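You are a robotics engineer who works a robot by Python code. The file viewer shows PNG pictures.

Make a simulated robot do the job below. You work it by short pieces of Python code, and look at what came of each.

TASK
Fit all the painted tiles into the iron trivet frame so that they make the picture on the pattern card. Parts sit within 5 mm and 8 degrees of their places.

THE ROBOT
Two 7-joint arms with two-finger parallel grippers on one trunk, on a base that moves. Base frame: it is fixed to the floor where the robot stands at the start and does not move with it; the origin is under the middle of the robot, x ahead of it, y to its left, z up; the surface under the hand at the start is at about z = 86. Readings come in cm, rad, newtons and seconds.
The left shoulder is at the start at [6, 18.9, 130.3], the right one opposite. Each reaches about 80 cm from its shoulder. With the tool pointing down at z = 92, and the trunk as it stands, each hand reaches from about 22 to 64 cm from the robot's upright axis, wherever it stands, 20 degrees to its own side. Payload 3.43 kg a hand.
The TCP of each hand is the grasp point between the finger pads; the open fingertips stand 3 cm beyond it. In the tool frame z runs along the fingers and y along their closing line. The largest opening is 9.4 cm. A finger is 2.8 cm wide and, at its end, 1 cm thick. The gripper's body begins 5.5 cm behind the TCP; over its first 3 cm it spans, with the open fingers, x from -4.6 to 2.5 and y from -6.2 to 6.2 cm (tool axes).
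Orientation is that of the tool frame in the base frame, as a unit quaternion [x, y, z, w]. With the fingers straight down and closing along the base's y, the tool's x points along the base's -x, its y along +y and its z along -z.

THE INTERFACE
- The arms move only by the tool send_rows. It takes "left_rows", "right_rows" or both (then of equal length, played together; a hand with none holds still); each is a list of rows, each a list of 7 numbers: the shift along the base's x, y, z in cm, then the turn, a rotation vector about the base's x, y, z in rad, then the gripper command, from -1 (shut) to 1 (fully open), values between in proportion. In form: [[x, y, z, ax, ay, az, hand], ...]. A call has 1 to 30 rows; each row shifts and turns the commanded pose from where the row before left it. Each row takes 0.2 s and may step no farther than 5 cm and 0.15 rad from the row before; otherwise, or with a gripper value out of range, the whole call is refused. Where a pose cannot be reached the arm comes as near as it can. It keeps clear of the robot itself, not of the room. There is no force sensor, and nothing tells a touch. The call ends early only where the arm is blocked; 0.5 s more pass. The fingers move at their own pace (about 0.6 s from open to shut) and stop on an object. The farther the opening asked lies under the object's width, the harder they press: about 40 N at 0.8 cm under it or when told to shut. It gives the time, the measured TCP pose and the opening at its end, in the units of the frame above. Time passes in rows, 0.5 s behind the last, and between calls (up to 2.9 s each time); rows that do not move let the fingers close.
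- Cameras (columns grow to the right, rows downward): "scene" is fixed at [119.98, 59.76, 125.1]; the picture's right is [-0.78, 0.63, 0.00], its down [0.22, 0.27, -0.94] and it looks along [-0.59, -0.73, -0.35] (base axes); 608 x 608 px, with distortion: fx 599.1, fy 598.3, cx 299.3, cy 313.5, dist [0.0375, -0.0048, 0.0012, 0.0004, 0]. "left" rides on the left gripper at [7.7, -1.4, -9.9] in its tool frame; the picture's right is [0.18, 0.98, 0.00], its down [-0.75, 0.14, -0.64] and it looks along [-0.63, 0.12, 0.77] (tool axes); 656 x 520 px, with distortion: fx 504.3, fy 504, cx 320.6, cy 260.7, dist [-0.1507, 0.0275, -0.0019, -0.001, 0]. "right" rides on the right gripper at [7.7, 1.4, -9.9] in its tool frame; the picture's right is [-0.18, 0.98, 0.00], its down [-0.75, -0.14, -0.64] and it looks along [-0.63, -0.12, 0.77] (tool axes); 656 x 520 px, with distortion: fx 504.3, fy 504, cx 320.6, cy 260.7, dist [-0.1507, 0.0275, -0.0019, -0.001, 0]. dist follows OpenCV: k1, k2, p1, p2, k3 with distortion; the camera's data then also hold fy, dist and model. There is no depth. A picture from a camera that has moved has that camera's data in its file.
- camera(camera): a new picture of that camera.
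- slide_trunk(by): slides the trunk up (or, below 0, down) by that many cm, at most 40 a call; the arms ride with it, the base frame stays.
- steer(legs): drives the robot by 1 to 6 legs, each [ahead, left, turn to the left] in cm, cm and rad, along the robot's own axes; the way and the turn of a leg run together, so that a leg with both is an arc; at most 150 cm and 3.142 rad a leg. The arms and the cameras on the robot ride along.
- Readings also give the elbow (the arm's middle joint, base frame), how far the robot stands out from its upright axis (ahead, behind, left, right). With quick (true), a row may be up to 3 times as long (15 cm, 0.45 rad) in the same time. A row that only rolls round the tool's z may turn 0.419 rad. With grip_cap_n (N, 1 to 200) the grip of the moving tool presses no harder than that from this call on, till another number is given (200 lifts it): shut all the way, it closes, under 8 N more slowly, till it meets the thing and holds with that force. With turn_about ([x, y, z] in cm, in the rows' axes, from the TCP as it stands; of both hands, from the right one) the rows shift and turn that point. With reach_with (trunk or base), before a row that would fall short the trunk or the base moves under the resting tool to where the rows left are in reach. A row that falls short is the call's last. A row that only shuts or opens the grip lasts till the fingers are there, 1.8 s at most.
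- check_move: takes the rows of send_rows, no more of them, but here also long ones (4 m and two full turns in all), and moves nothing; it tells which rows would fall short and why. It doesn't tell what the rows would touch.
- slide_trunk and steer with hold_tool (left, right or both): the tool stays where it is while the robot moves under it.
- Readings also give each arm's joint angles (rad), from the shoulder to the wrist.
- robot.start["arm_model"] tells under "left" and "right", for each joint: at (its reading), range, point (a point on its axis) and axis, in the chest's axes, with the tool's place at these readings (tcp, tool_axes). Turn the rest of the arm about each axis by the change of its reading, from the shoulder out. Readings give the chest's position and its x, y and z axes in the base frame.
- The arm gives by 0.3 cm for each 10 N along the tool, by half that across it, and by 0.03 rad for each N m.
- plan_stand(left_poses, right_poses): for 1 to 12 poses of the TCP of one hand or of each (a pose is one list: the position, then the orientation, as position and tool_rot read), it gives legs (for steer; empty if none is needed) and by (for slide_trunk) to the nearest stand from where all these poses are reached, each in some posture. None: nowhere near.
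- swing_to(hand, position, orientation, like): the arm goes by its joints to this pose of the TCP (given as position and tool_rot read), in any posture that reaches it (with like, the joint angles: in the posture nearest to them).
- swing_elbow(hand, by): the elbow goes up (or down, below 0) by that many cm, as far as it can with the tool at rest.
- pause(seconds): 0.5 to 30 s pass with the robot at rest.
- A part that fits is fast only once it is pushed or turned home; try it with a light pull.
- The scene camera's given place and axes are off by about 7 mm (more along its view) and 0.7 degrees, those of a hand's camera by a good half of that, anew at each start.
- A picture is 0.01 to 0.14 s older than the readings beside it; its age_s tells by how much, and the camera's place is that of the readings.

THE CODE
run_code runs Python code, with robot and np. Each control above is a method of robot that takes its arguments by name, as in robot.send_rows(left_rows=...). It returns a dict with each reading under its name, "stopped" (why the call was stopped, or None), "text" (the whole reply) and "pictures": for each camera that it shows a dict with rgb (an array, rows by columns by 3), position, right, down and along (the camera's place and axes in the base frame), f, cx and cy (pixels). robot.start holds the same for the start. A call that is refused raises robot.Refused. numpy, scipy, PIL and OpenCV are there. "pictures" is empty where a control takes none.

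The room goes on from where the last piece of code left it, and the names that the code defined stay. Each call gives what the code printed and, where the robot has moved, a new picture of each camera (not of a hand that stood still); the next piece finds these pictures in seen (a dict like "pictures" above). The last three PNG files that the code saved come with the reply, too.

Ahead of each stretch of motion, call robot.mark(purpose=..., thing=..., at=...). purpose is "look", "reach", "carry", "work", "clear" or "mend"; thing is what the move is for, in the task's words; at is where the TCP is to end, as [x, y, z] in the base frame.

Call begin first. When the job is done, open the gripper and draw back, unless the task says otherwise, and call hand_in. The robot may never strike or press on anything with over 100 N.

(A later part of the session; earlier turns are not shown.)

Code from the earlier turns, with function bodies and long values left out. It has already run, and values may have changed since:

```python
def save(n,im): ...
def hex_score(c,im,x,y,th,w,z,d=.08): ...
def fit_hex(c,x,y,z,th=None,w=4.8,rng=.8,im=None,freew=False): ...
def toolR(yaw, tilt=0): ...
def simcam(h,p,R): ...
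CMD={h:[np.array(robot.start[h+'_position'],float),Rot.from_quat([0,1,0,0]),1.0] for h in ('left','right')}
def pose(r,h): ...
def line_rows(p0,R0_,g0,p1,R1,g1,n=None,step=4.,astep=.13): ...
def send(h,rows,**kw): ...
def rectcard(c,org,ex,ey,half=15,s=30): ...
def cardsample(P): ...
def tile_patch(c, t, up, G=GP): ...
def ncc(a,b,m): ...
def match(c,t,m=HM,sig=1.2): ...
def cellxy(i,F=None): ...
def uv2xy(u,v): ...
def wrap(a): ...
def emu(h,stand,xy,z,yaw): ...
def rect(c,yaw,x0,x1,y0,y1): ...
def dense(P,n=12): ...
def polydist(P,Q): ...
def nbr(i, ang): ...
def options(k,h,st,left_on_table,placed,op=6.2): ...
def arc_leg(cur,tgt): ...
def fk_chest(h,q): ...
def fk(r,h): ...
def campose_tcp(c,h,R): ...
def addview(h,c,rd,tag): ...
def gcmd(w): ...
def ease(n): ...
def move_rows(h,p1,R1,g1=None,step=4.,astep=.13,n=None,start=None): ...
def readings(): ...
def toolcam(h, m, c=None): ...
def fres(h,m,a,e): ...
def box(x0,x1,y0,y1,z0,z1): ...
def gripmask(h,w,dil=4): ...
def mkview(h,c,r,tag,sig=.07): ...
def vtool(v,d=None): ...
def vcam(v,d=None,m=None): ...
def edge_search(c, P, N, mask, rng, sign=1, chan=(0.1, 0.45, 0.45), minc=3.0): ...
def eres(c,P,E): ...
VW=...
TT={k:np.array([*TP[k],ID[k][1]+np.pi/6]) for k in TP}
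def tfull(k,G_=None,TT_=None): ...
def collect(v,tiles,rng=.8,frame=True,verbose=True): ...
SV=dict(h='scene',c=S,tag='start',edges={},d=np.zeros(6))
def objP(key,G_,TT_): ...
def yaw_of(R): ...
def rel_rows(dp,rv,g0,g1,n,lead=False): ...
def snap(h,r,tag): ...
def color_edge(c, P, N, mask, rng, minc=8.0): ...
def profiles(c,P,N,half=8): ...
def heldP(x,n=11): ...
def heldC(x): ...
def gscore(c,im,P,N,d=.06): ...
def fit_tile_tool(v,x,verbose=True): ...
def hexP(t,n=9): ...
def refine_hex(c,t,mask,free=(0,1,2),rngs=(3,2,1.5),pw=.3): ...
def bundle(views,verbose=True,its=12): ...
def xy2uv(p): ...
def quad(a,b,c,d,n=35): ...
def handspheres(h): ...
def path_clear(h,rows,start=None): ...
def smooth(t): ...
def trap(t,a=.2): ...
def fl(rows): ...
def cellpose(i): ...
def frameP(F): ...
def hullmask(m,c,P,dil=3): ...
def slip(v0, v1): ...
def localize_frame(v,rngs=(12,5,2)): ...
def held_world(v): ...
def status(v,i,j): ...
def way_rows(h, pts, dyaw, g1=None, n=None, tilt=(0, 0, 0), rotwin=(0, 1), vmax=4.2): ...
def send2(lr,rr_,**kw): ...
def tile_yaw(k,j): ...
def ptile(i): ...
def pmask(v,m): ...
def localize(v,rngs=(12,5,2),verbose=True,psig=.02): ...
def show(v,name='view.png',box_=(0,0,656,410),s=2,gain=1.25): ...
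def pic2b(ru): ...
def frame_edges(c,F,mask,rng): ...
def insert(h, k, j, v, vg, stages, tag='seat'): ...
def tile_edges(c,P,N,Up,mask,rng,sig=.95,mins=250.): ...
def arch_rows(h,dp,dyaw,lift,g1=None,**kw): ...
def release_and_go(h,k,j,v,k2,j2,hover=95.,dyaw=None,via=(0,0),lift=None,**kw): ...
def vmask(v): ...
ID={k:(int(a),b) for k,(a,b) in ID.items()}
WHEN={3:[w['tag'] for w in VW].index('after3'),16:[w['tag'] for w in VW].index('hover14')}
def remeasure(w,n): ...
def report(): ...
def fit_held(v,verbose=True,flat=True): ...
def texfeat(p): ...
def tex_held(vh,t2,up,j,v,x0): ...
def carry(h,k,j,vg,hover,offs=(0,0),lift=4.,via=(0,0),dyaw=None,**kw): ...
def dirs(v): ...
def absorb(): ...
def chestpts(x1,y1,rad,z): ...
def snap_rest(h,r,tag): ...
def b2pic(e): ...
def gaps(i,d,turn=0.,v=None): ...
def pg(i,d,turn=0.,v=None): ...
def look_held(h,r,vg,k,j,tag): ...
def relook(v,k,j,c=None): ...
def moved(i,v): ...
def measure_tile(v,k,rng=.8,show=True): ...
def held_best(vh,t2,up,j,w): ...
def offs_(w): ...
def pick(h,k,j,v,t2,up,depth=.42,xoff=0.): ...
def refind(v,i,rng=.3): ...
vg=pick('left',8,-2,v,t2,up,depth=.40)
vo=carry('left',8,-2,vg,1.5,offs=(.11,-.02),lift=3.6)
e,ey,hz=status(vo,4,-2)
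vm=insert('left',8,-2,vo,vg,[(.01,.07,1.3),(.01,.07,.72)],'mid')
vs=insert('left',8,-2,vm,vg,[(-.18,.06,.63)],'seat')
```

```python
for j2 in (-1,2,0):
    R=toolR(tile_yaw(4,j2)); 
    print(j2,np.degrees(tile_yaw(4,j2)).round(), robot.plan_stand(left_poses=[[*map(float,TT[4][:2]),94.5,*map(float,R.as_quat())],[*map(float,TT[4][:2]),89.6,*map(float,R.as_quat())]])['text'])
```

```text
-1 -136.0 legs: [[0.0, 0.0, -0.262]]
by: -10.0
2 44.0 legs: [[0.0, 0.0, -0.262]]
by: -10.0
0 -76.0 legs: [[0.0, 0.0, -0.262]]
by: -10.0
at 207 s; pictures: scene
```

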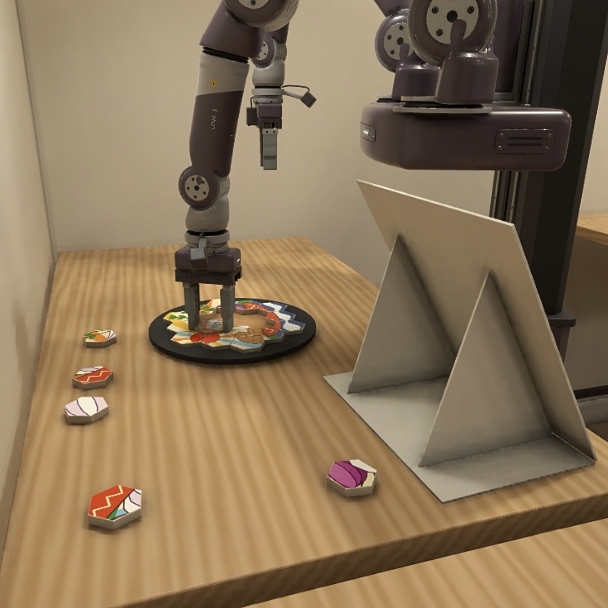

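```python
def chk_pick(k,j,dy=None):
    p,R,g=CMD['left']; yg=tile_yaw(k,j); d=wrap(yg-yaw_of(R))
    if dy is not None: d+=2*np.pi*dy
    tg=np.r_[TT[k][:2],94.5]
    rows=[[0,0,3.5,0,0,0,g],[*(tg-p-[0,0,3.5]),0,0,d,g],[0,0,-4.9,0,0,0,g]]
    t=robot.check_move(left_rows=fl(rows))['text']
    Rg=toolR(yg); pc=path_clear('left',[[0,0,-4.9,0,0,0,g]],start=(tg,Rg,g))
    print(k,ID[k][0],j,np.degrees(yg).round(),np.degrees(d).round(),pc,t[:260].replace('\n',' | '))
for k,js in [(4,(-1,0,1,2)),(9,(-2,-1,0,3)),(5,(-2,-1,0,1)),(1,(-2,-1,0,3)),(3,(-2,-1,0,3))]:
    for j in js: chk_pick(k,j)
print(vs['r']['text'])
```

```text
4 13 -1 -136.0 4.0 (30.3, 1.2) every row is in reach
4 13 0 -76.0 64.0 (27.8, 0.2) every row is in reach
4 13 1 -16.0 124.0 (28.0, 2.0) every row is in reach
4 13 2 44.0 -176.0 (30.3, 0.3) left hand would fall short: row 2, 3 (row 2: joint 7 at its end (1 is at the shoulder); short by 12.1 cm and 1.763 rad; another posture of the arm reaches the last pose; with reach_with the robot looks for a place from which the rows are in reach)
9 10 -2 -27.0 112.0 (0.8, 27.2) every row is in reach
9 10 -1 33.0 172.0 (4.0, 25.4) every row is in reach
9 10 0 93.0 -128.0 (3.3, 25.6) every row is in reach
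9 10 3 273.0 52.0 (3.3, 25.6) every row is in reach
5 5 -2 -99.0 41.0 (33.1, 2.2) every row is in reach
5 5 -1 -39.0 101.0 (32.2, 2.8) every row is in reach
5 5 0 21.0 161.0 (35.1, 1.7) every row is in reach
5 5 1 81.0 -139.0 (35.1, 2.6) left hand would fall short: row 2, 3 (row 2: joint 7 at its end (1 is at the shoulder); short by 7.8 cm and 1.047 rad; another posture of the arm reaches the last pose; with reach_with the robot looks for a place from which the rows are in reach)
1 14 -2 3.0 143.0 (25.6, 2.8) every row is in reach
1 14 -1 63.0 -157.0 (27.1, 2.7) left hand would fall short: row 2, 3 (row 2: joint 7 at its end (1 is at the shoulder); short by 26.0 cm and 1.658 rad; another posture of the arm reaches the last pose; with reach_with the robot looks for a place from which the rows are in reach)
1 14 0 123.0 -97.0 (26.4, -1.2) left hand would fall short: row 2, 3 (row 2: joint 7 at its end (1 is at the shoulder); short by 21.8 cm and 0.855 rad; another posture of the arm reaches the last pose; with reach_with the robot looks for a place from which the rows are in reach)
1 14 3 303.0 83.0 (24.3, 2.1) every row is in reach
3 9 -2 -39.0 101.0 (25.5, 0.5) every row is in reach
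3 9 -1 21.0 161.0 (29.3, -0.6) every row is in reach
3 9 0 81.0 -139.0 (28.2, 0.3) left hand would fall short: row 2, 3 (row 2: joint 7 at its end (1 is at the shoulder); short by 14.0 cm and 1.257 rad; another posture of the arm reaches the last pose; with reach_with the robot looks for a place from which the rows are in reach)
3 9 3 261.0 41.0 (28.8, -0.1) every row is in reach
time: 206.6
left_position: [73.02, -21.24, 91.09]
left_tool_rot: [0.94, 0.341, 0.0, -0.001]
left_gripper_width: 4.76
left_joint angles: [-0.155, 0.728, 1.141, 1.056, -0.009, 0.216, -1.578]
left_elbow: [66.97, -13.92, 137.24]
right_position: [39.99, -50.15, 112.07]
right_tool_rot: [0.26, 0.966, 0.001, 0.001]
right_gripper_width: 5.93
right_joint angles: [0.382, 0.466, 0.188, 2.255, 0.007, 0.23, -0.569]
right_elbow: [35.36, -41.43, 158.11]
left joints allow a turn about the tool's z of: [1.396, -4.538]
trunk travel left (down, up): [-90.9, 8.1]
robot x, y, heading: [34.06, -6.02, -0.702]
stands out: [44.9, 25.1, 26.3, 35.0]
chest position: [34.04, -6.02, 133.45]
chest axes: [[0.7619, -0.6477, -0.0017], [0.6477, 0.7619, 0.0006], [0.0009, -0.0016, 1.0]]
at 207 s; pictures: scene
```

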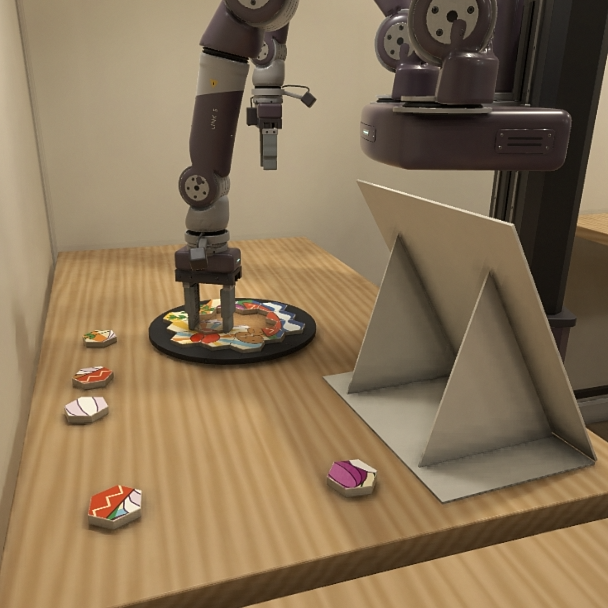

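```python
v,t1,t2,i,up=release_and_go('left',8,-2,vs,4,-1,hover=94.5); WHEN[4]=len(VW)-1
print(t1,t2,i,np.degrees(up))
```

```text
go 9 rows, turn 4.0 clear (18.9, 1.2) every row is in reach
left t 207.6 stopped None pos [ 73.08 -20.92  91.81] err [0.04 0.08 0.09] rot err [-0.001 -0.001 -0.008] w 5.94 pics []
left t 209.8 stopped None pos [ 93.91 -18.    94.59] err [-0.09  0.05  0.24] rot err [ 0.003  0.001 -0.006] w 5.94 pics []
t4 at [ 94.03 -18.22] moved [ 0.06 -0.02] mad 0.27 53 | free z [ 94.01 -18.25] 87.11 0.09 | match c 13 0.9 next 0.55 up -75.8 was -75.7
[ 94.0287523  -18.22399877  -0.80018221   4.8         87.17516494] [ 94.01332752 -18.24513012  -0.8001908    4.8         87.11340461] 13 284.15293637706486
at 210 s; pictures: scene, left, tile.png
```

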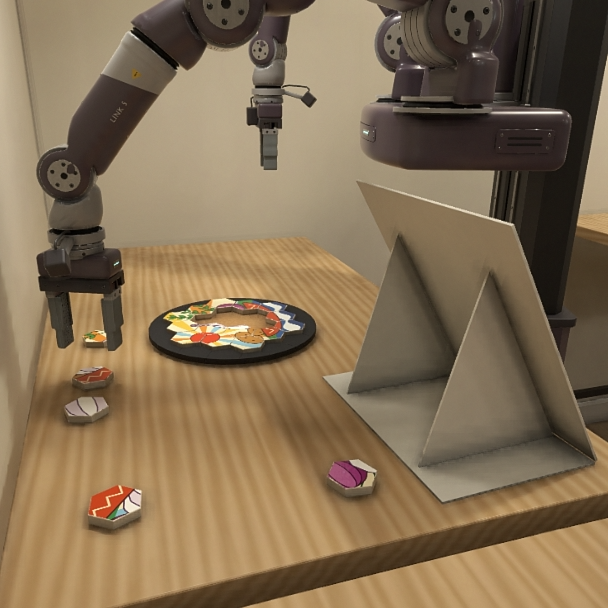

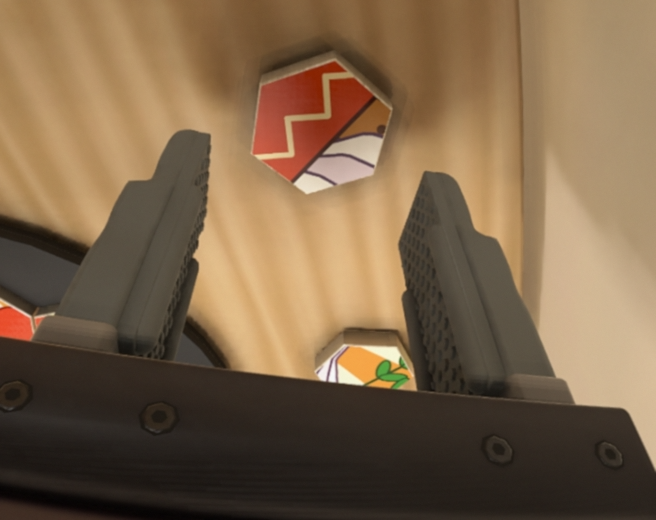

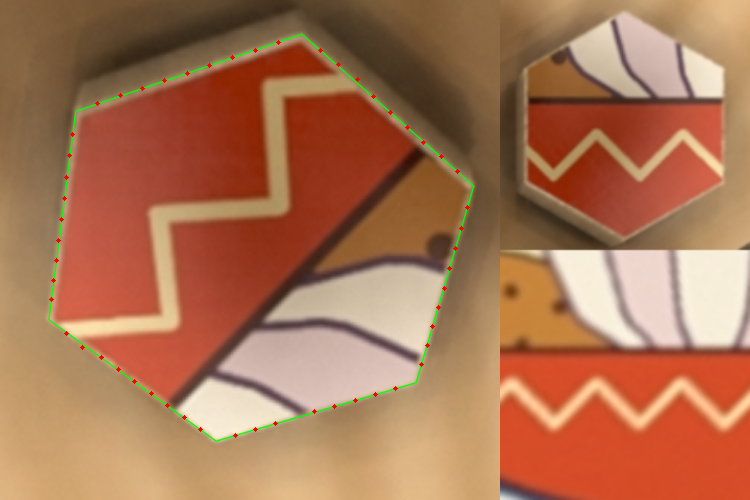

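```python
vg=pick('left',4,-1,v,t2,up,depth=.36); print(vg['held'])
```

```text
pick [ 0.09 -0.27 -4.85] [-0.002 -0.001 -0.004] hover fk-cmd [-0.04  0.05  0.34]
  clear (30.3, 1.1) every row is in reach
left t 212.4 stopped None pos [ 93.92 -18.3   89.78] err [-0.16  0.02  0.28] rot err [-0.    -0.005 -0.002] w 4.72 pics []
held [ 0.066  0.003  2.56  -0.    -0.001  0.004] [(9, 0.36), (11, -0.15), (10, 0.19), (7, -0.32), (11, -0.04), (11, 0.06)] mad 0.19 score 37.1
  tex [ 0.078  0.001  2.546 -0.002 -0.001  0.004] 0.92
fk moved [-0.13 -0.19 -4.9 ]
[ 0.07176796  0.00209728  2.5532617  -0.00104289 -0.00061659  0.00440176]
at 212 s; pictures: scene, left, held.png
```

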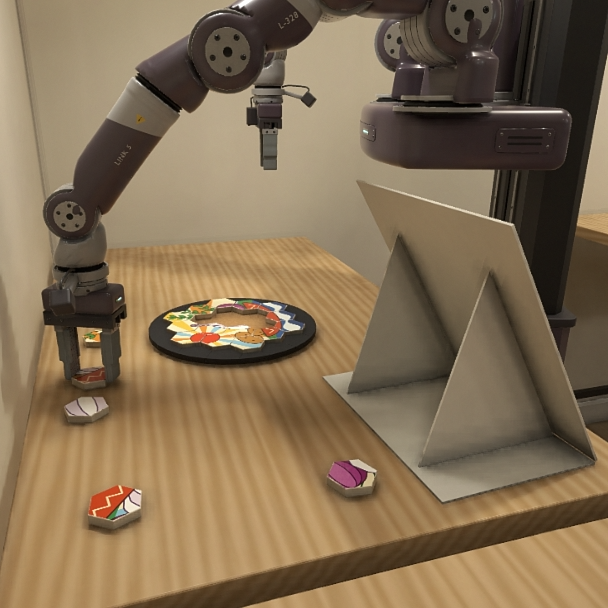

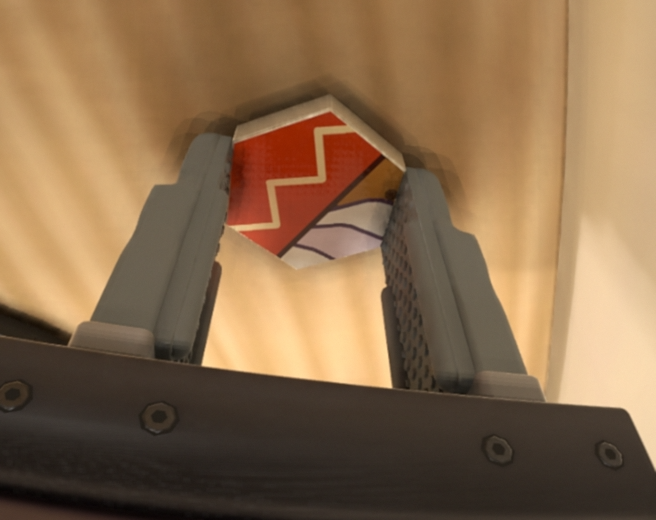

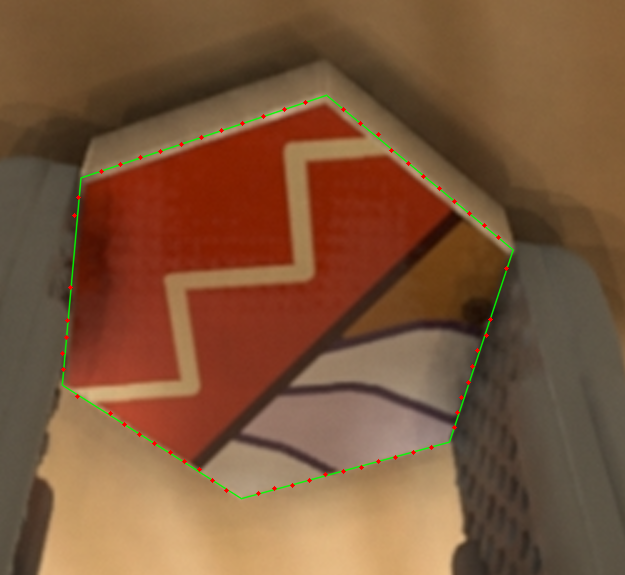

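```python
vo=carry('left',4,-1,vg,1.5,offs=(.09,.08),lift=3.8); offs_(vo)
```

```text
carry 12 rows, turn 56.0 clear (11.3, 1.1) every row is in reach
left t 215.8 stopped None pos [ 64.87 -18.7   92.02] err [-0.12 -0.18  0.17] rot err [ 0.003 -0.001  0.001] w 4.72 pics []
slip (array([ 0.08, -0.16]), np.float64(0.96))
over4 d [-0.06   0.048  0.083  0.001  0.003  0.   ] rim 0 tiles {3: (47, 0.42, (0.02, 0.01, -0.0)), 16: (29, 0.31, (-0.01, -0.0, -0.01)), 17: (33, 0.14, (-0.01, -0.02, 0.0)), 15: (9, 0.12, (0.02, 0.0, 0.0)), 8: (23, 0.34, (0.03, -0.01, -0.0)), 0: (47, 0.15, (0.01, 0.01, 0.0)), 7: (38, 0.49, (0.01, 0.02, 0.0)), 12: (32, 0.17, (-0.01, -0.0, -0.0)), 18: (31, 0.56, (-0.03, 0.04, 0.0)), 1: (6, 0.15, (-0.0, -0.0, 0.0)), 4: (19, 0.41, (-0.03, -0.04, 0.0))}
  tile-cell xy [-0.012 -0.146] (right,up [0.141 0.039]) yaw 0.20 above seat 1.559 tilt [-0.007   0.0004]
  gaps at [0.141 0.039] {'UL8': 0.15, 'L12': 0.178, 'DL16': 0.221, 'DR17': 0.023}
  joints [-0.321, 0.531, 1.326, 1.232, 0.002, 0.052, -0.37] fk-cmd [-0.03 -0.05  0.25] vis-cmd [-0.12 -0.08  0.25]
at 216 s; pictures: scene, left, view.png
```

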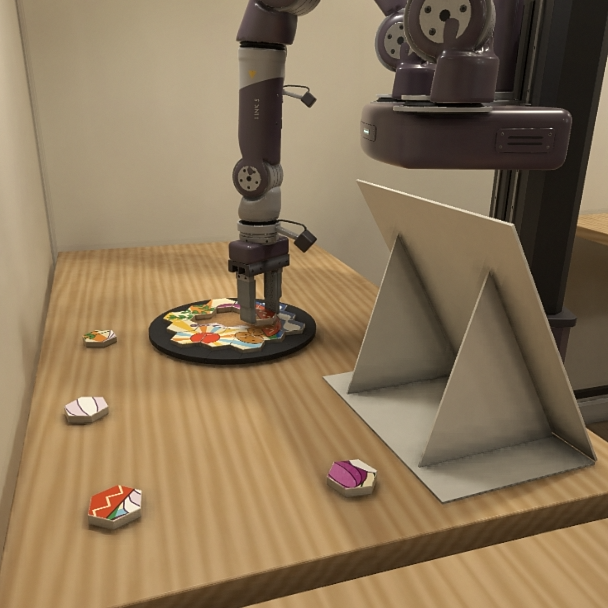

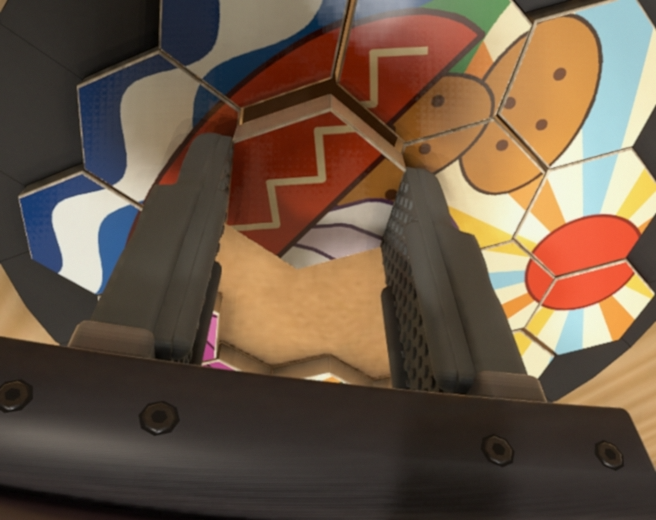

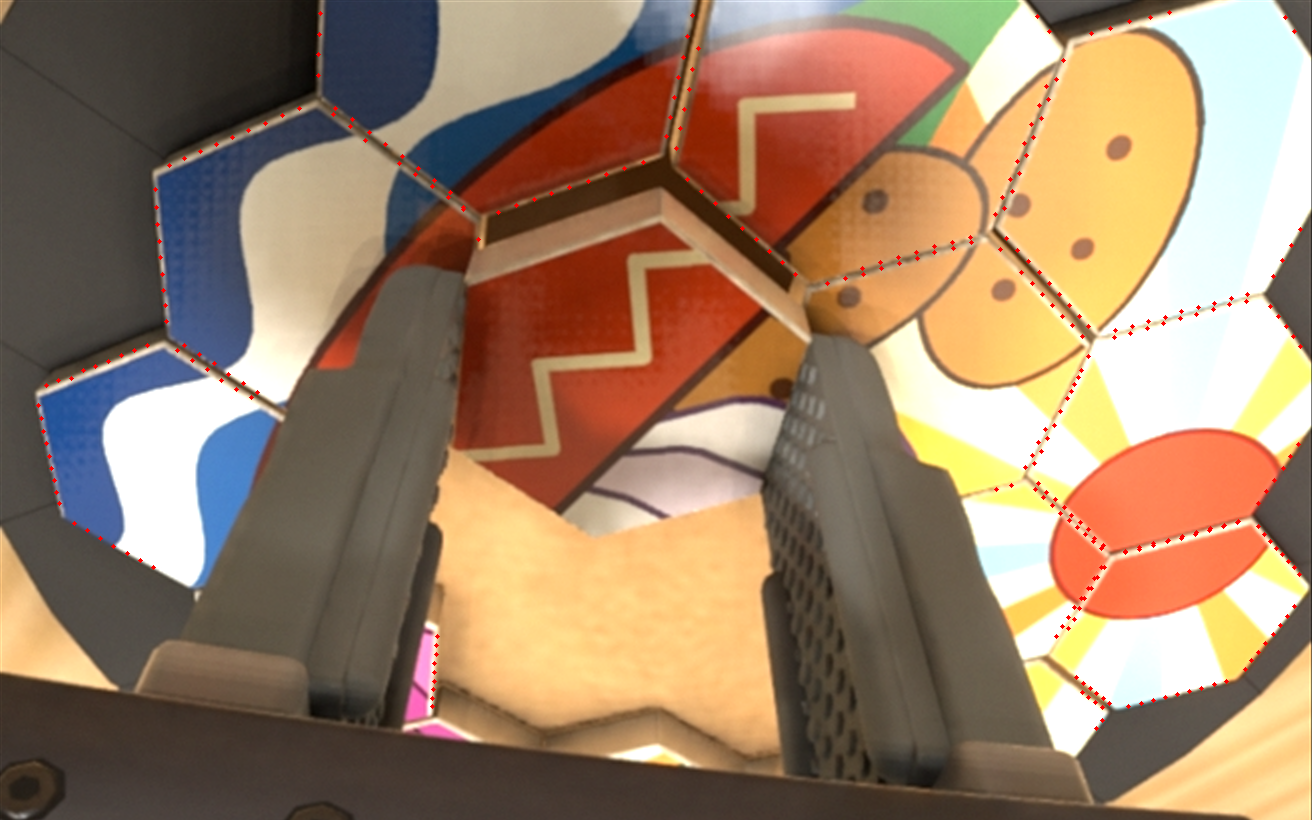

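```python
vm=insert('left',4,-1,vo,vg,[(.10,.09,1.35),(.10,.09,.68)],'mid'); offs_(vm)
```

```text
tile-cell xy [-0.012 -0.146] (right,up [0.141 0.039]) yaw 0.20 above seat 1.559 tilt [-0.007   0.0004]
left t 216.7 stopped None pos [ 64.91 -18.62  91.09] err [-0.14 -0.12  0.12] rot err [ 0.001 -0.004 -0.001] w 4.72 pics []
slip (array([ 0.08, -0.18]), np.float64(0.96))
mid4 d [ 0.025 -0.052  0.025 -0.002  0.001 -0.001] rim 0 tiles {3: (34, 0.48, (-0.02, -0.02, -0.0)), 16: (22, 0.14, (0.01, -0.12, -0.0)), 17: (29, 0.13, (0.01, 0.0, 0.0)), 15: (6, 0.07, (0.02, 0.0, 0.0)), 8: (23, 0.54, (0.03, 0.01, 0.0)), 0: (42, 0.19, (-0.02, 0.03, 0.0)), 7: (27, 0.21, (-0.01, 0.02, 0.0)), 12: (24, 0.51, (0.11, -0.06, 0.01)), 18: (30, 0.5, (-0.01, 0.07, 0.01)), 1: (6, 0.27, (-0.01, 0.01, 0.0)), 4: (18, 0.37, (-0.06, -0.02, 0.0))}
  tile-cell xy [ 0.08  -0.106] (right,up [0.072 0.111]) yaw -0.14 above seat 0.586 tilt [-0.0014 -0.0036]
  gaps at [0.072 0.111] {'UL8': 0.068, 'L12': 0.084, 'DL16': 0.155, 'DR17': 0.093}
  commanded [ 0.062  0.022 -0.879] moved [ 0.092  0.041 -0.973] fk [-0.001  0.229 -1.013]
  joints [-0.319, 0.529, 1.388, 1.159, -0.049, 0.063, -0.326] fk-cmd [-0.09  0.16  0.12] vis-cmd [-0.11 -0.05  0.15]
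at 217 s; pictures: scene, left, view.png
```

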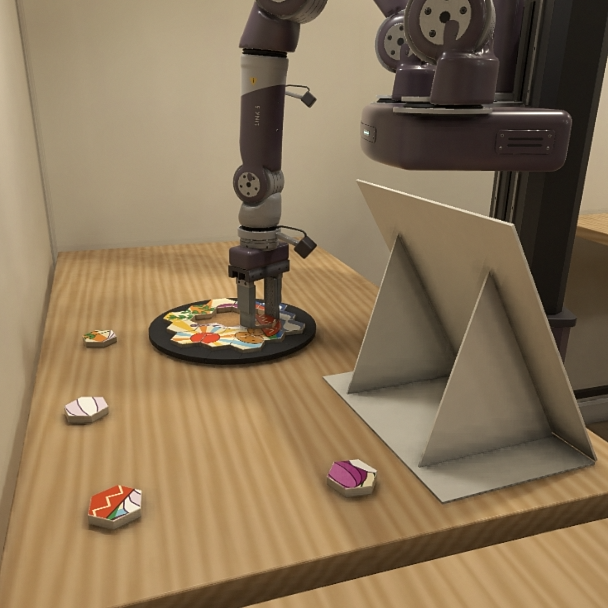

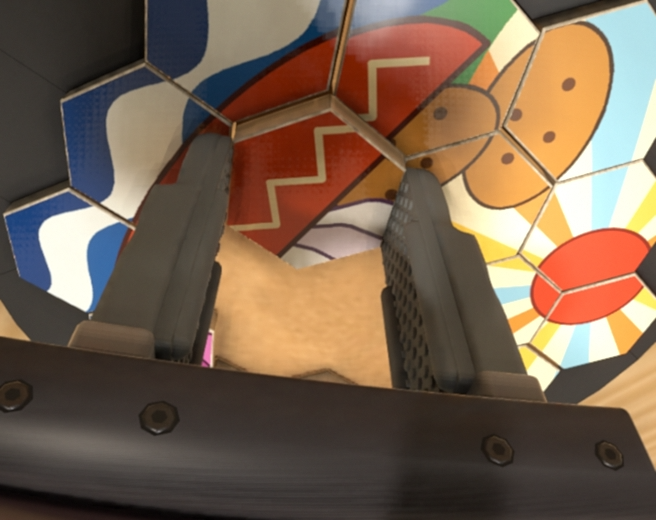

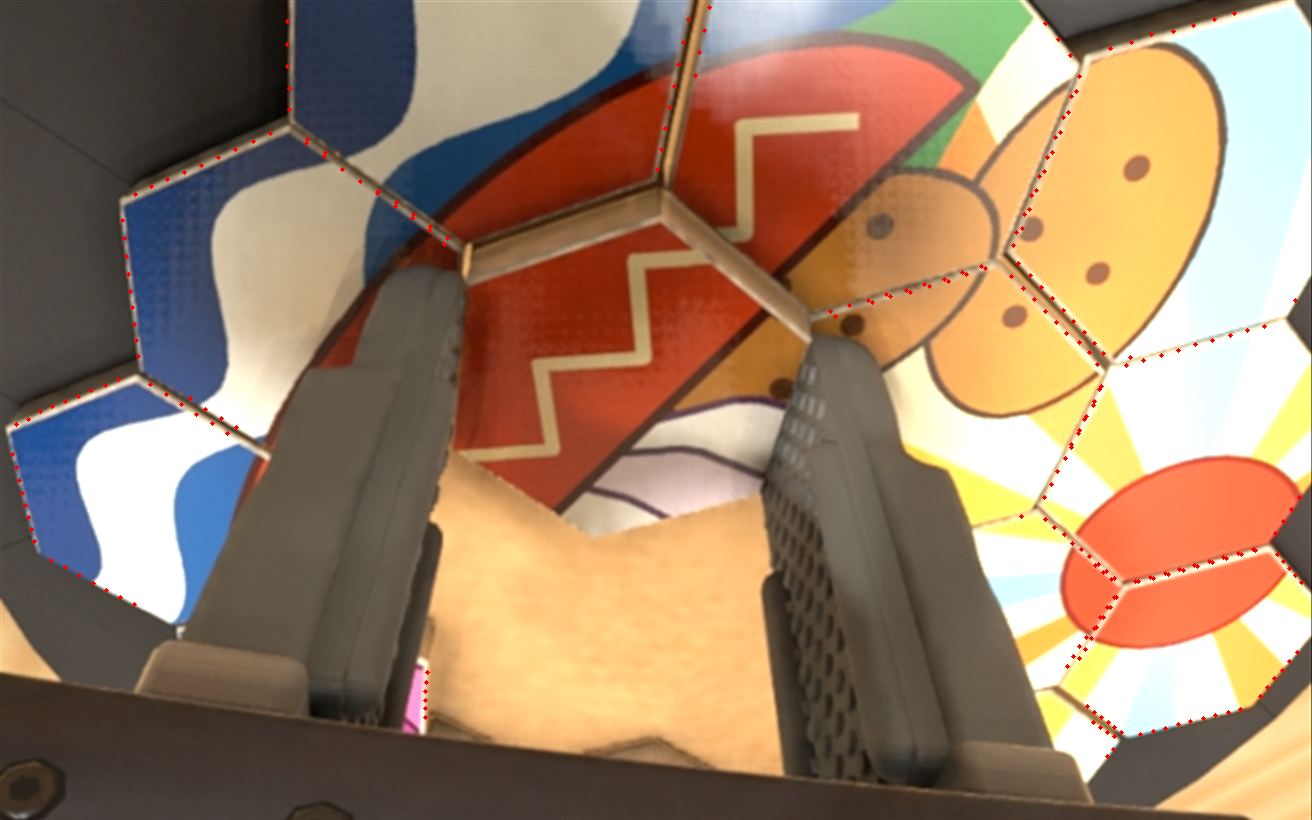

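```python
vs=insert('left',4,-1,vm,vg,[(-.17,-.09,.56)],'seat'); offs_(vs)
```

```text
tile-cell xy [ 0.08  -0.106] (right,up [0.072 0.111]) yaw -0.14 above seat 0.586 tilt [-0.0014 -0.0036]
left t 217.1 stopped None pos [ 64.87 -18.41  90.98] err [-0.08 -0.21  0.04] rot err [-0.001 -0.003 -0.003] w 4.72 pics []
slip (array([ 0.08, -0.18]), np.float64(0.96))
seat4 d [ 0.011  0.001  0.012 -0.     0.001 -0.001] rim 0 tiles {3: (33, 0.44, (0.0, -0.01, -0.0)), 16: (22, 0.15, (0.03, -0.13, -0.0)), 17: (28, 0.15, (0.02, -0.01, 0.0)), 8: (22, 0.21, (-0.0, -0.01, 0.0)), 0: (41, 0.19, (-0.01, 0.01, 0.0)), 7: (33, 0.39, (0.01, 0.02, 0.0)), 12: (24, 0.58, (-0.03, 0.06, 0.02)), 18: (29, 0.21, (0.01, 0.04, 0.0)), 4: (17, 0.36, (-0.04, -0.03, 0.0))}
  tile-cell xy [0.007 0.092] (right,up [-0.089 -0.025]) yaw -0.18 above seat 0.487 tilt [-0.0011 -0.0042]
  gaps at [-0.089 -0.025] {'UL8': 0.074, 'L12': -0.036, 'DL16': -0.066, 'DR17': 0.047}
  commanded [-0.106  0.296 -0.026] moved [-0.073  0.198 -0.099] fk [-0.058  0.111 -0.063]
  joints [-0.318, 0.527, 1.393, 1.162, -0.051, 0.054, -0.326] fk-cmd [-0.04 -0.03  0.08] vis-cmd [-0.08 -0.14  0.08]
at 217 s; pictures: scene, view.png
```

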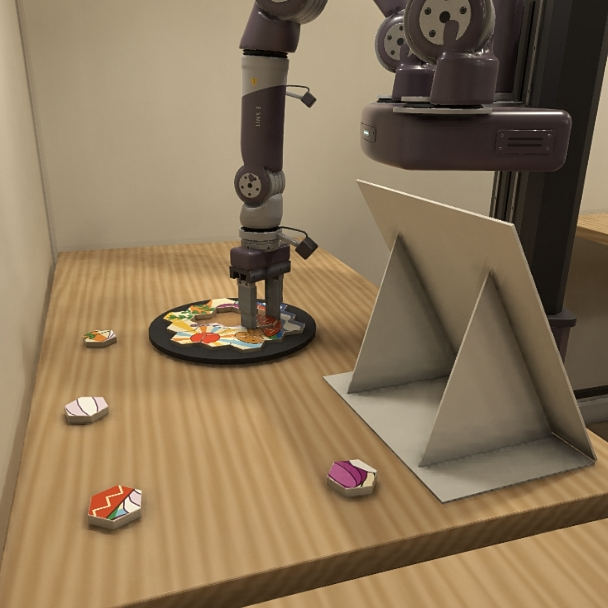

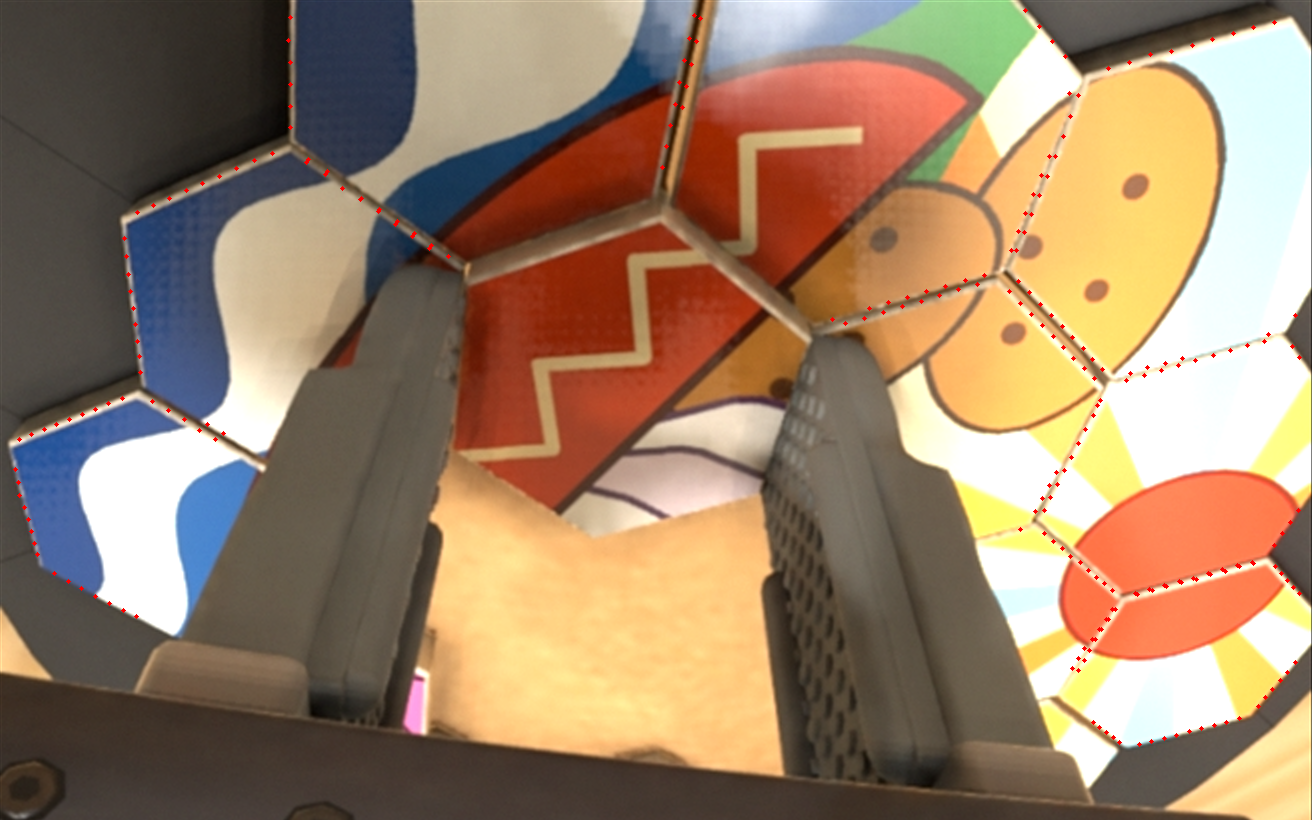

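```python
for w in (vm,vs):
    for c_ in (16,12): w['pt'].pop(c_,None)
moved(12,vs); TT[('p',12)][:2]=cellpose(12)+pic2b((0.0,0.09))
v,t1,t2,i,up=release_and_go('left',4,-1,vs,5,0,hover=94.5); WHEN[13]=len(VW)-1
print(t1,t2,i,np.degrees(up))
```

```text
go 16 rows, turn 101.0 clear (10.7, 1.7) every row is in reach
left t 218.3 stopped None pos [ 64.58 -18.38  91.65] err [-0.37 -0.18 -0.09] rot err [ 0.001 -0.004 -0.003] w 5.94 pics []
left t 221.8 stopped None pos [ 87.82 -31.18  94.52] err [-0.04 -0.03  0.1 ] rot err [ 0.002 -0.001 -0.001] w 5.94 pics []
t5 at [ 87.96 -31.3 ] moved [ 0.17 -0.  ] mad 0.26 54 | free z [ 87.93 -31.31] 87.23 0.2 | match c 5 0.91 next 0.52 up 21.0 was 20.8
[ 87.95685544 -31.29509769   0.89087641   4.8         87.17516494] [ 87.93306886 -31.30548108   0.88975901   4.8         87.23342794] 5 381.0434584883619
at 222 s; pictures: scene, left, tile.png
```

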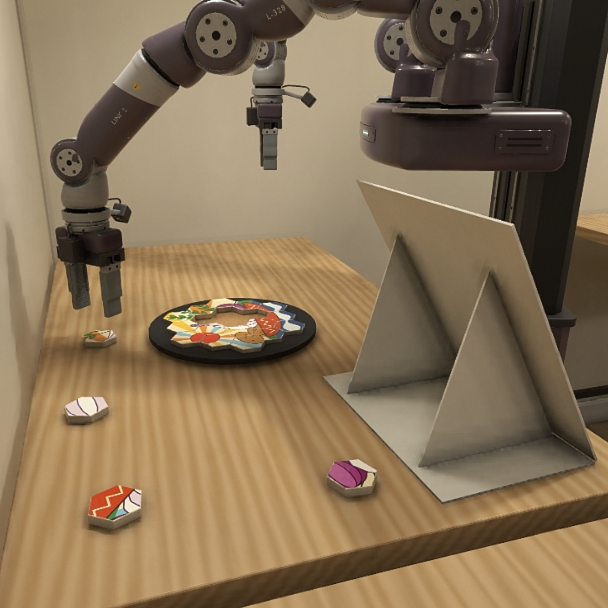

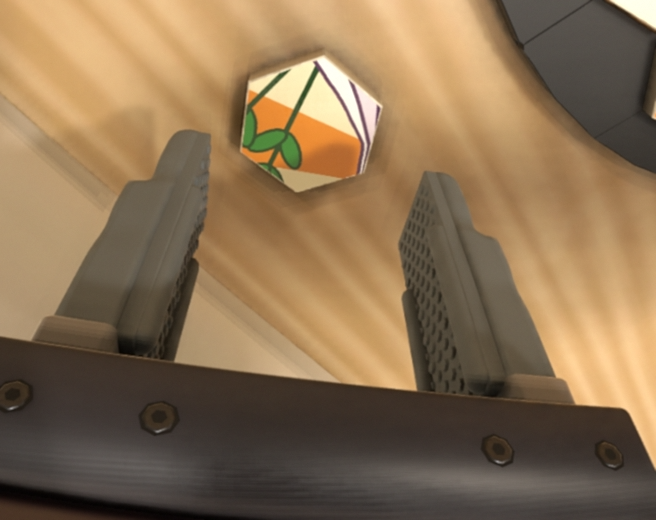

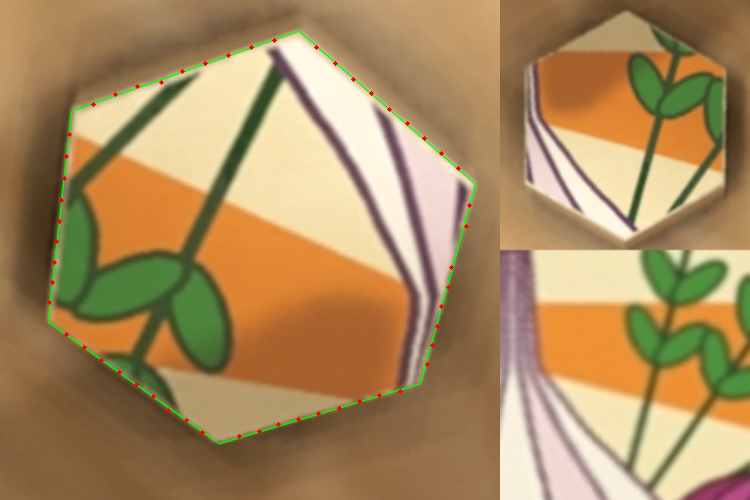

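```python
vg=pick('left',5,0,v,t2,up,depth=.38); print(vg['held'])
import cv2
im=robot.camera(camera='scene')['pictures']['scene']['rgb']
save('sc.png',cv2.resize(im[285:370,140:325],None,fx=6,fy=6,interpolation=cv2.INTER_CUBIC))
```

```text
pick [ 0.11 -0.1  -4.72] [-0.001  0.001  0.001] hover fk-cmd [-0.09  0.05  0.21]
  clear (35.0, 1.5) every row is in reach
left t 224.5 stopped None pos [ 88.12 -31.42  89.85] err [ 0.15 -0.18  0.15] rot err [ 0.002  0.001 -0.007] w 4.73 pics []
held [ 0.155  0.008  2.749 -0.004 -0.002  0.   ] [(9, -0.54), (11, 0.0), (11, 0.09), (11, -0.15), (11, -0.1), (11, -0.04)] mad 0.28 score 35.2
  tex [ 0.182  0.005  2.703 -0.005 -0.002  0.   ] 0.95
fk moved [ 0.27 -0.16 -4.6 ]
[ 0.16864025  0.00639296  2.72606953 -0.00420251 -0.00188528  0.00007103]
at 224 s; pictures: scene, left, held.png, sc.png
```

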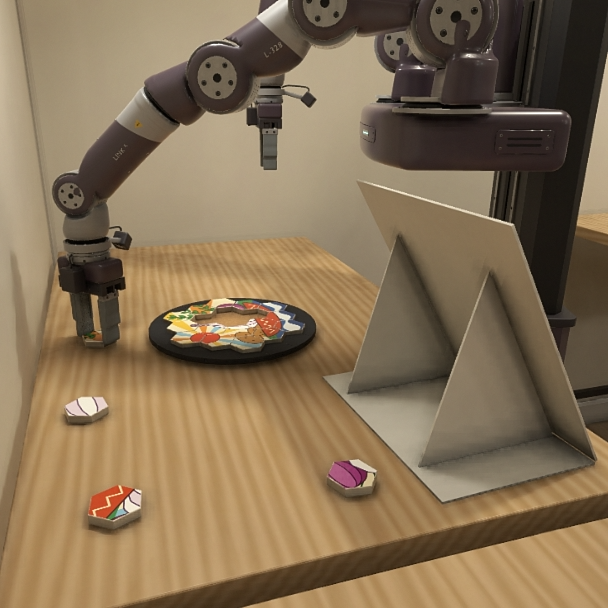

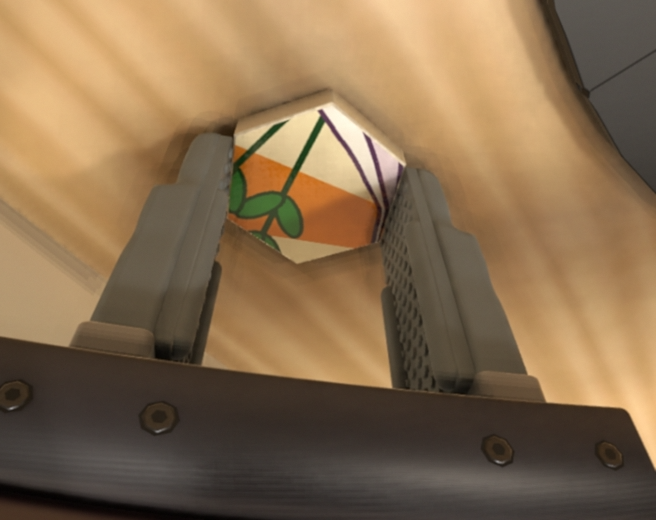

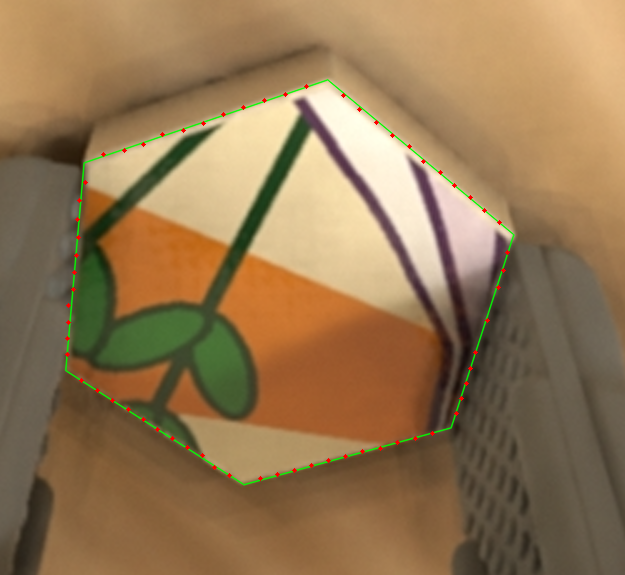

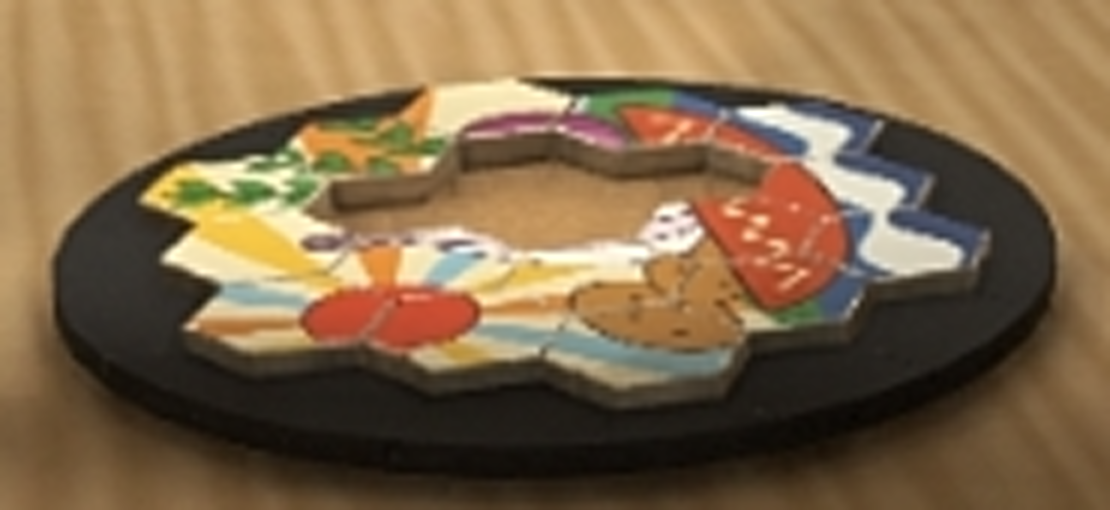

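```python
vo=carry('left',5,0,vg,1.5,offs=(-.06,-.10),lift=3.6); offs_(vo)
```

```text
carry 9 rows, turn -41.0 clear (22.9, 1.5) every row is in reach
left t 227.4 stopped None pos [ 71.23 -25.62  92.28] err [-0.1   0.16  0.29] rot err [-0.002  0.001 -0.002] w 4.73 pics []
slip (array([-0.02, -0.19]), np.float64(0.98))
over5 d [ 0.018 -0.117  0.014  0.002 -0.003  0.001] rim 0 tiles {3: (51, 0.21, (-0.0, 0.03, 0.0)), 6: (30, 0.15, (0.03, -0.01, -0.0)), 8: (35, 0.34, (0.01, -0.0, 0.0)), 2: (15, 0.2, (-0.01, -0.04, -0.0)), 0: (16, 0.09, (0.0, 0.01, -0.0)), 7: (13, 0.25, (0.1, -0.04, 0.0)), 12: (6, 0.08, (-0.01, 0.01, 0.0)), 11: (21, 0.14, (0.0, 0.02, 0.0)), 1: (16, 0.05, (0.0, 0.0, -0.0)), 4: (27, 0.32, (-0.02, -0.05, 0.02)), 13: (7, 0.06, (-0.04, 0.02, 0.0))}
  tile-cell xy [-0.106  0.213] (right,up [-0.164 -0.173]) yaw 0.12 above seat 1.491 tilt [ 0.0014 -0.0014]
  gaps at [-0.164 -0.173] {'R6': 0.199, 'UR2': 0.391, 'UL1': 0.163, 'L4': -0.05}
  joints [-0.271, 0.737, 1.105, 0.997, 0.014, 0.302, 0.609] fk-cmd [-0.21  0.29  0.17] vis-cmd [-0.13  0.07  0.21]
at 227 s; pictures: scene, left, view.png
```

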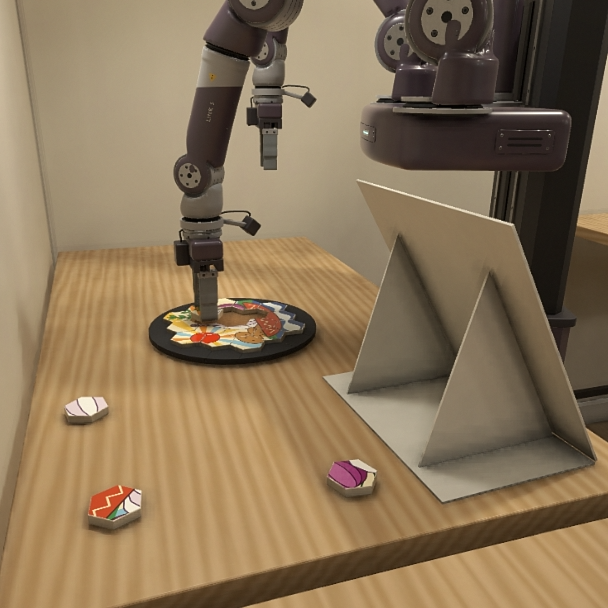

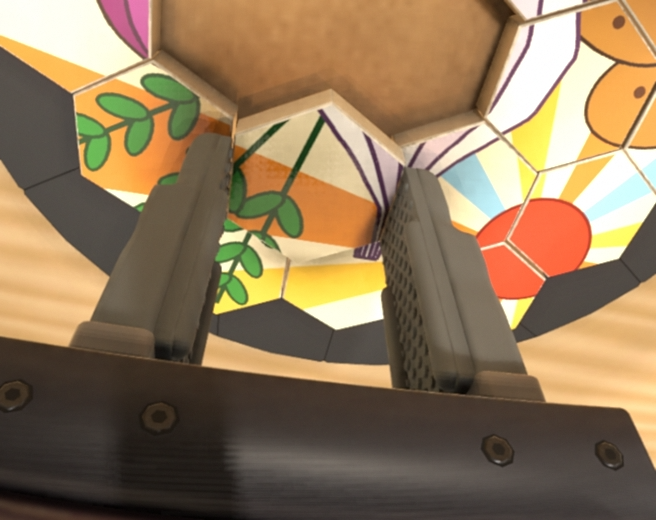

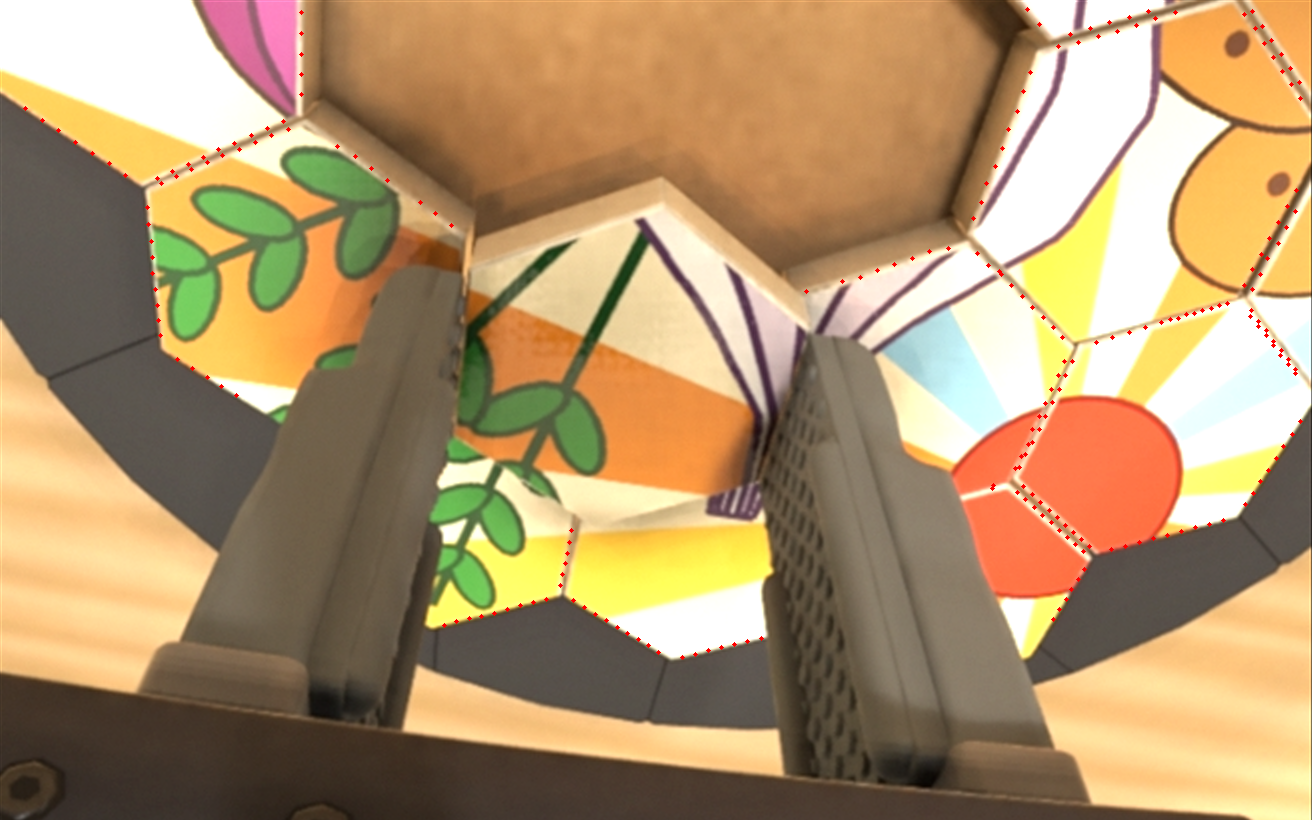

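```python
refind(vo,4)
for w in VW:
    if w['h']=='left' and 'cmd' in w and any(w['tag'].startswith(s) for s in ('over','mid','seat','low')):
        print(w['tag'],np.degrees(yaw_of(vtool(w)[1])).round(),vtool(w)[0].round(1),'vis-cmd',(vtool(w)[0]-w['cmd'][0]).round(2))
```

```text
c4 now [-0.216 -0.003] 1.21 29 0.5
over3 -140.0 [ 74.7 -16.4  91.5] vis-cmd [-0.21  0.15 -0.02]
low3 -140.0 [ 74.5 -16.6  90.4] vis-cmd [-0.22  0.19  0.06]
seat3 -140.0 [ 74.6 -16.6  90.3] vis-cmd [-0.28  0.17  0.16]
over7 -80.0 [ 71.2 -12.6  92.2] vis-cmd [-0.18 -0.05  0.12]
mid7 -80.0 [ 71.4 -12.8  91.3] vis-cmd [-0.08 -0.04  0.09]
seat7 -80.0 [ 71.3 -12.8  90.7] vis-cmd [-0.11 -0.08  0.11]
over11 160.0 [ 66.4 -13.6  92.1] vis-cmd [-0.16 -0.04  0.09]
mid11 160.0 [ 66.5 -13.8  91.1] vis-cmd [-0.05 -0.02  0.14]
seat11 160.0 [ 66.4 -13.8  90.4] vis-cmd [-0.06 -0.07  0.15]
over10 160.0 [ 64.5 -31.6  92.2] vis-cmd [-0.2  -0.21  0.18]
mid10 160.0 [ 64.7 -31.1  91.2] vis-cmd [-0.13 -0.08  0.21]
seat10 160.0 [ 64.7 -31.3  90.6] vis-cmd [-0.04 -0.01  0.25]
over6 -80.0 [ 58.2 -23.8  92.3] vis-cmd [-0.17 -0.01  0.12]
mid6 -80.0 [ 58.3 -23.9  91.2] vis-cmd [-0.21 -0.08  0.1 ]
seat6 -80.0 [ 58.4 -23.8  90.7] vis-cmd [-0.11 -0.08  0.16]
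over2 -140.0 [ 76. -25.  92.] vis-cmd [-0.07 -0.15  0.18]
mid2 -140.0 [ 75.9 -24.9  91.1] vis-cmd [-0.1  -0.09  0.09]
seat2 -140.0 [ 76.1 -25.   90.7] vis-cmd [-0.12 -0.05  0.19]
over8 -140.0 [ 72.9 -21.2  92. ] vis-cmd [-0.05  0.01  0.17]
mid8 -140.0 [ 73.  -21.3  91.2] vis-cmd [-0.02 -0.07  0.18]
seat8 -140.0 [ 73.  -21.1  91.1] vis-cmd [-0.03 -0.15  0.15]
over4 -80.0 [ 64.9 -18.6  92.1] vis-cmd [-0.12 -0.08  0.25]
mid4 -80.0 [ 64.9 -18.5  91.1] vis-cmd [-0.11 -0.05  0.15]
seat4 -80.0 [ 64.9 -18.3  91. ] vis-cmd [-0.08 -0.14  0.08]
over5 -20.0 [ 71.2 -25.7  92.2] vis-cmd [-0.13  0.07  0.21]
at 227 s; pictures: none, as the robot has not moved
```

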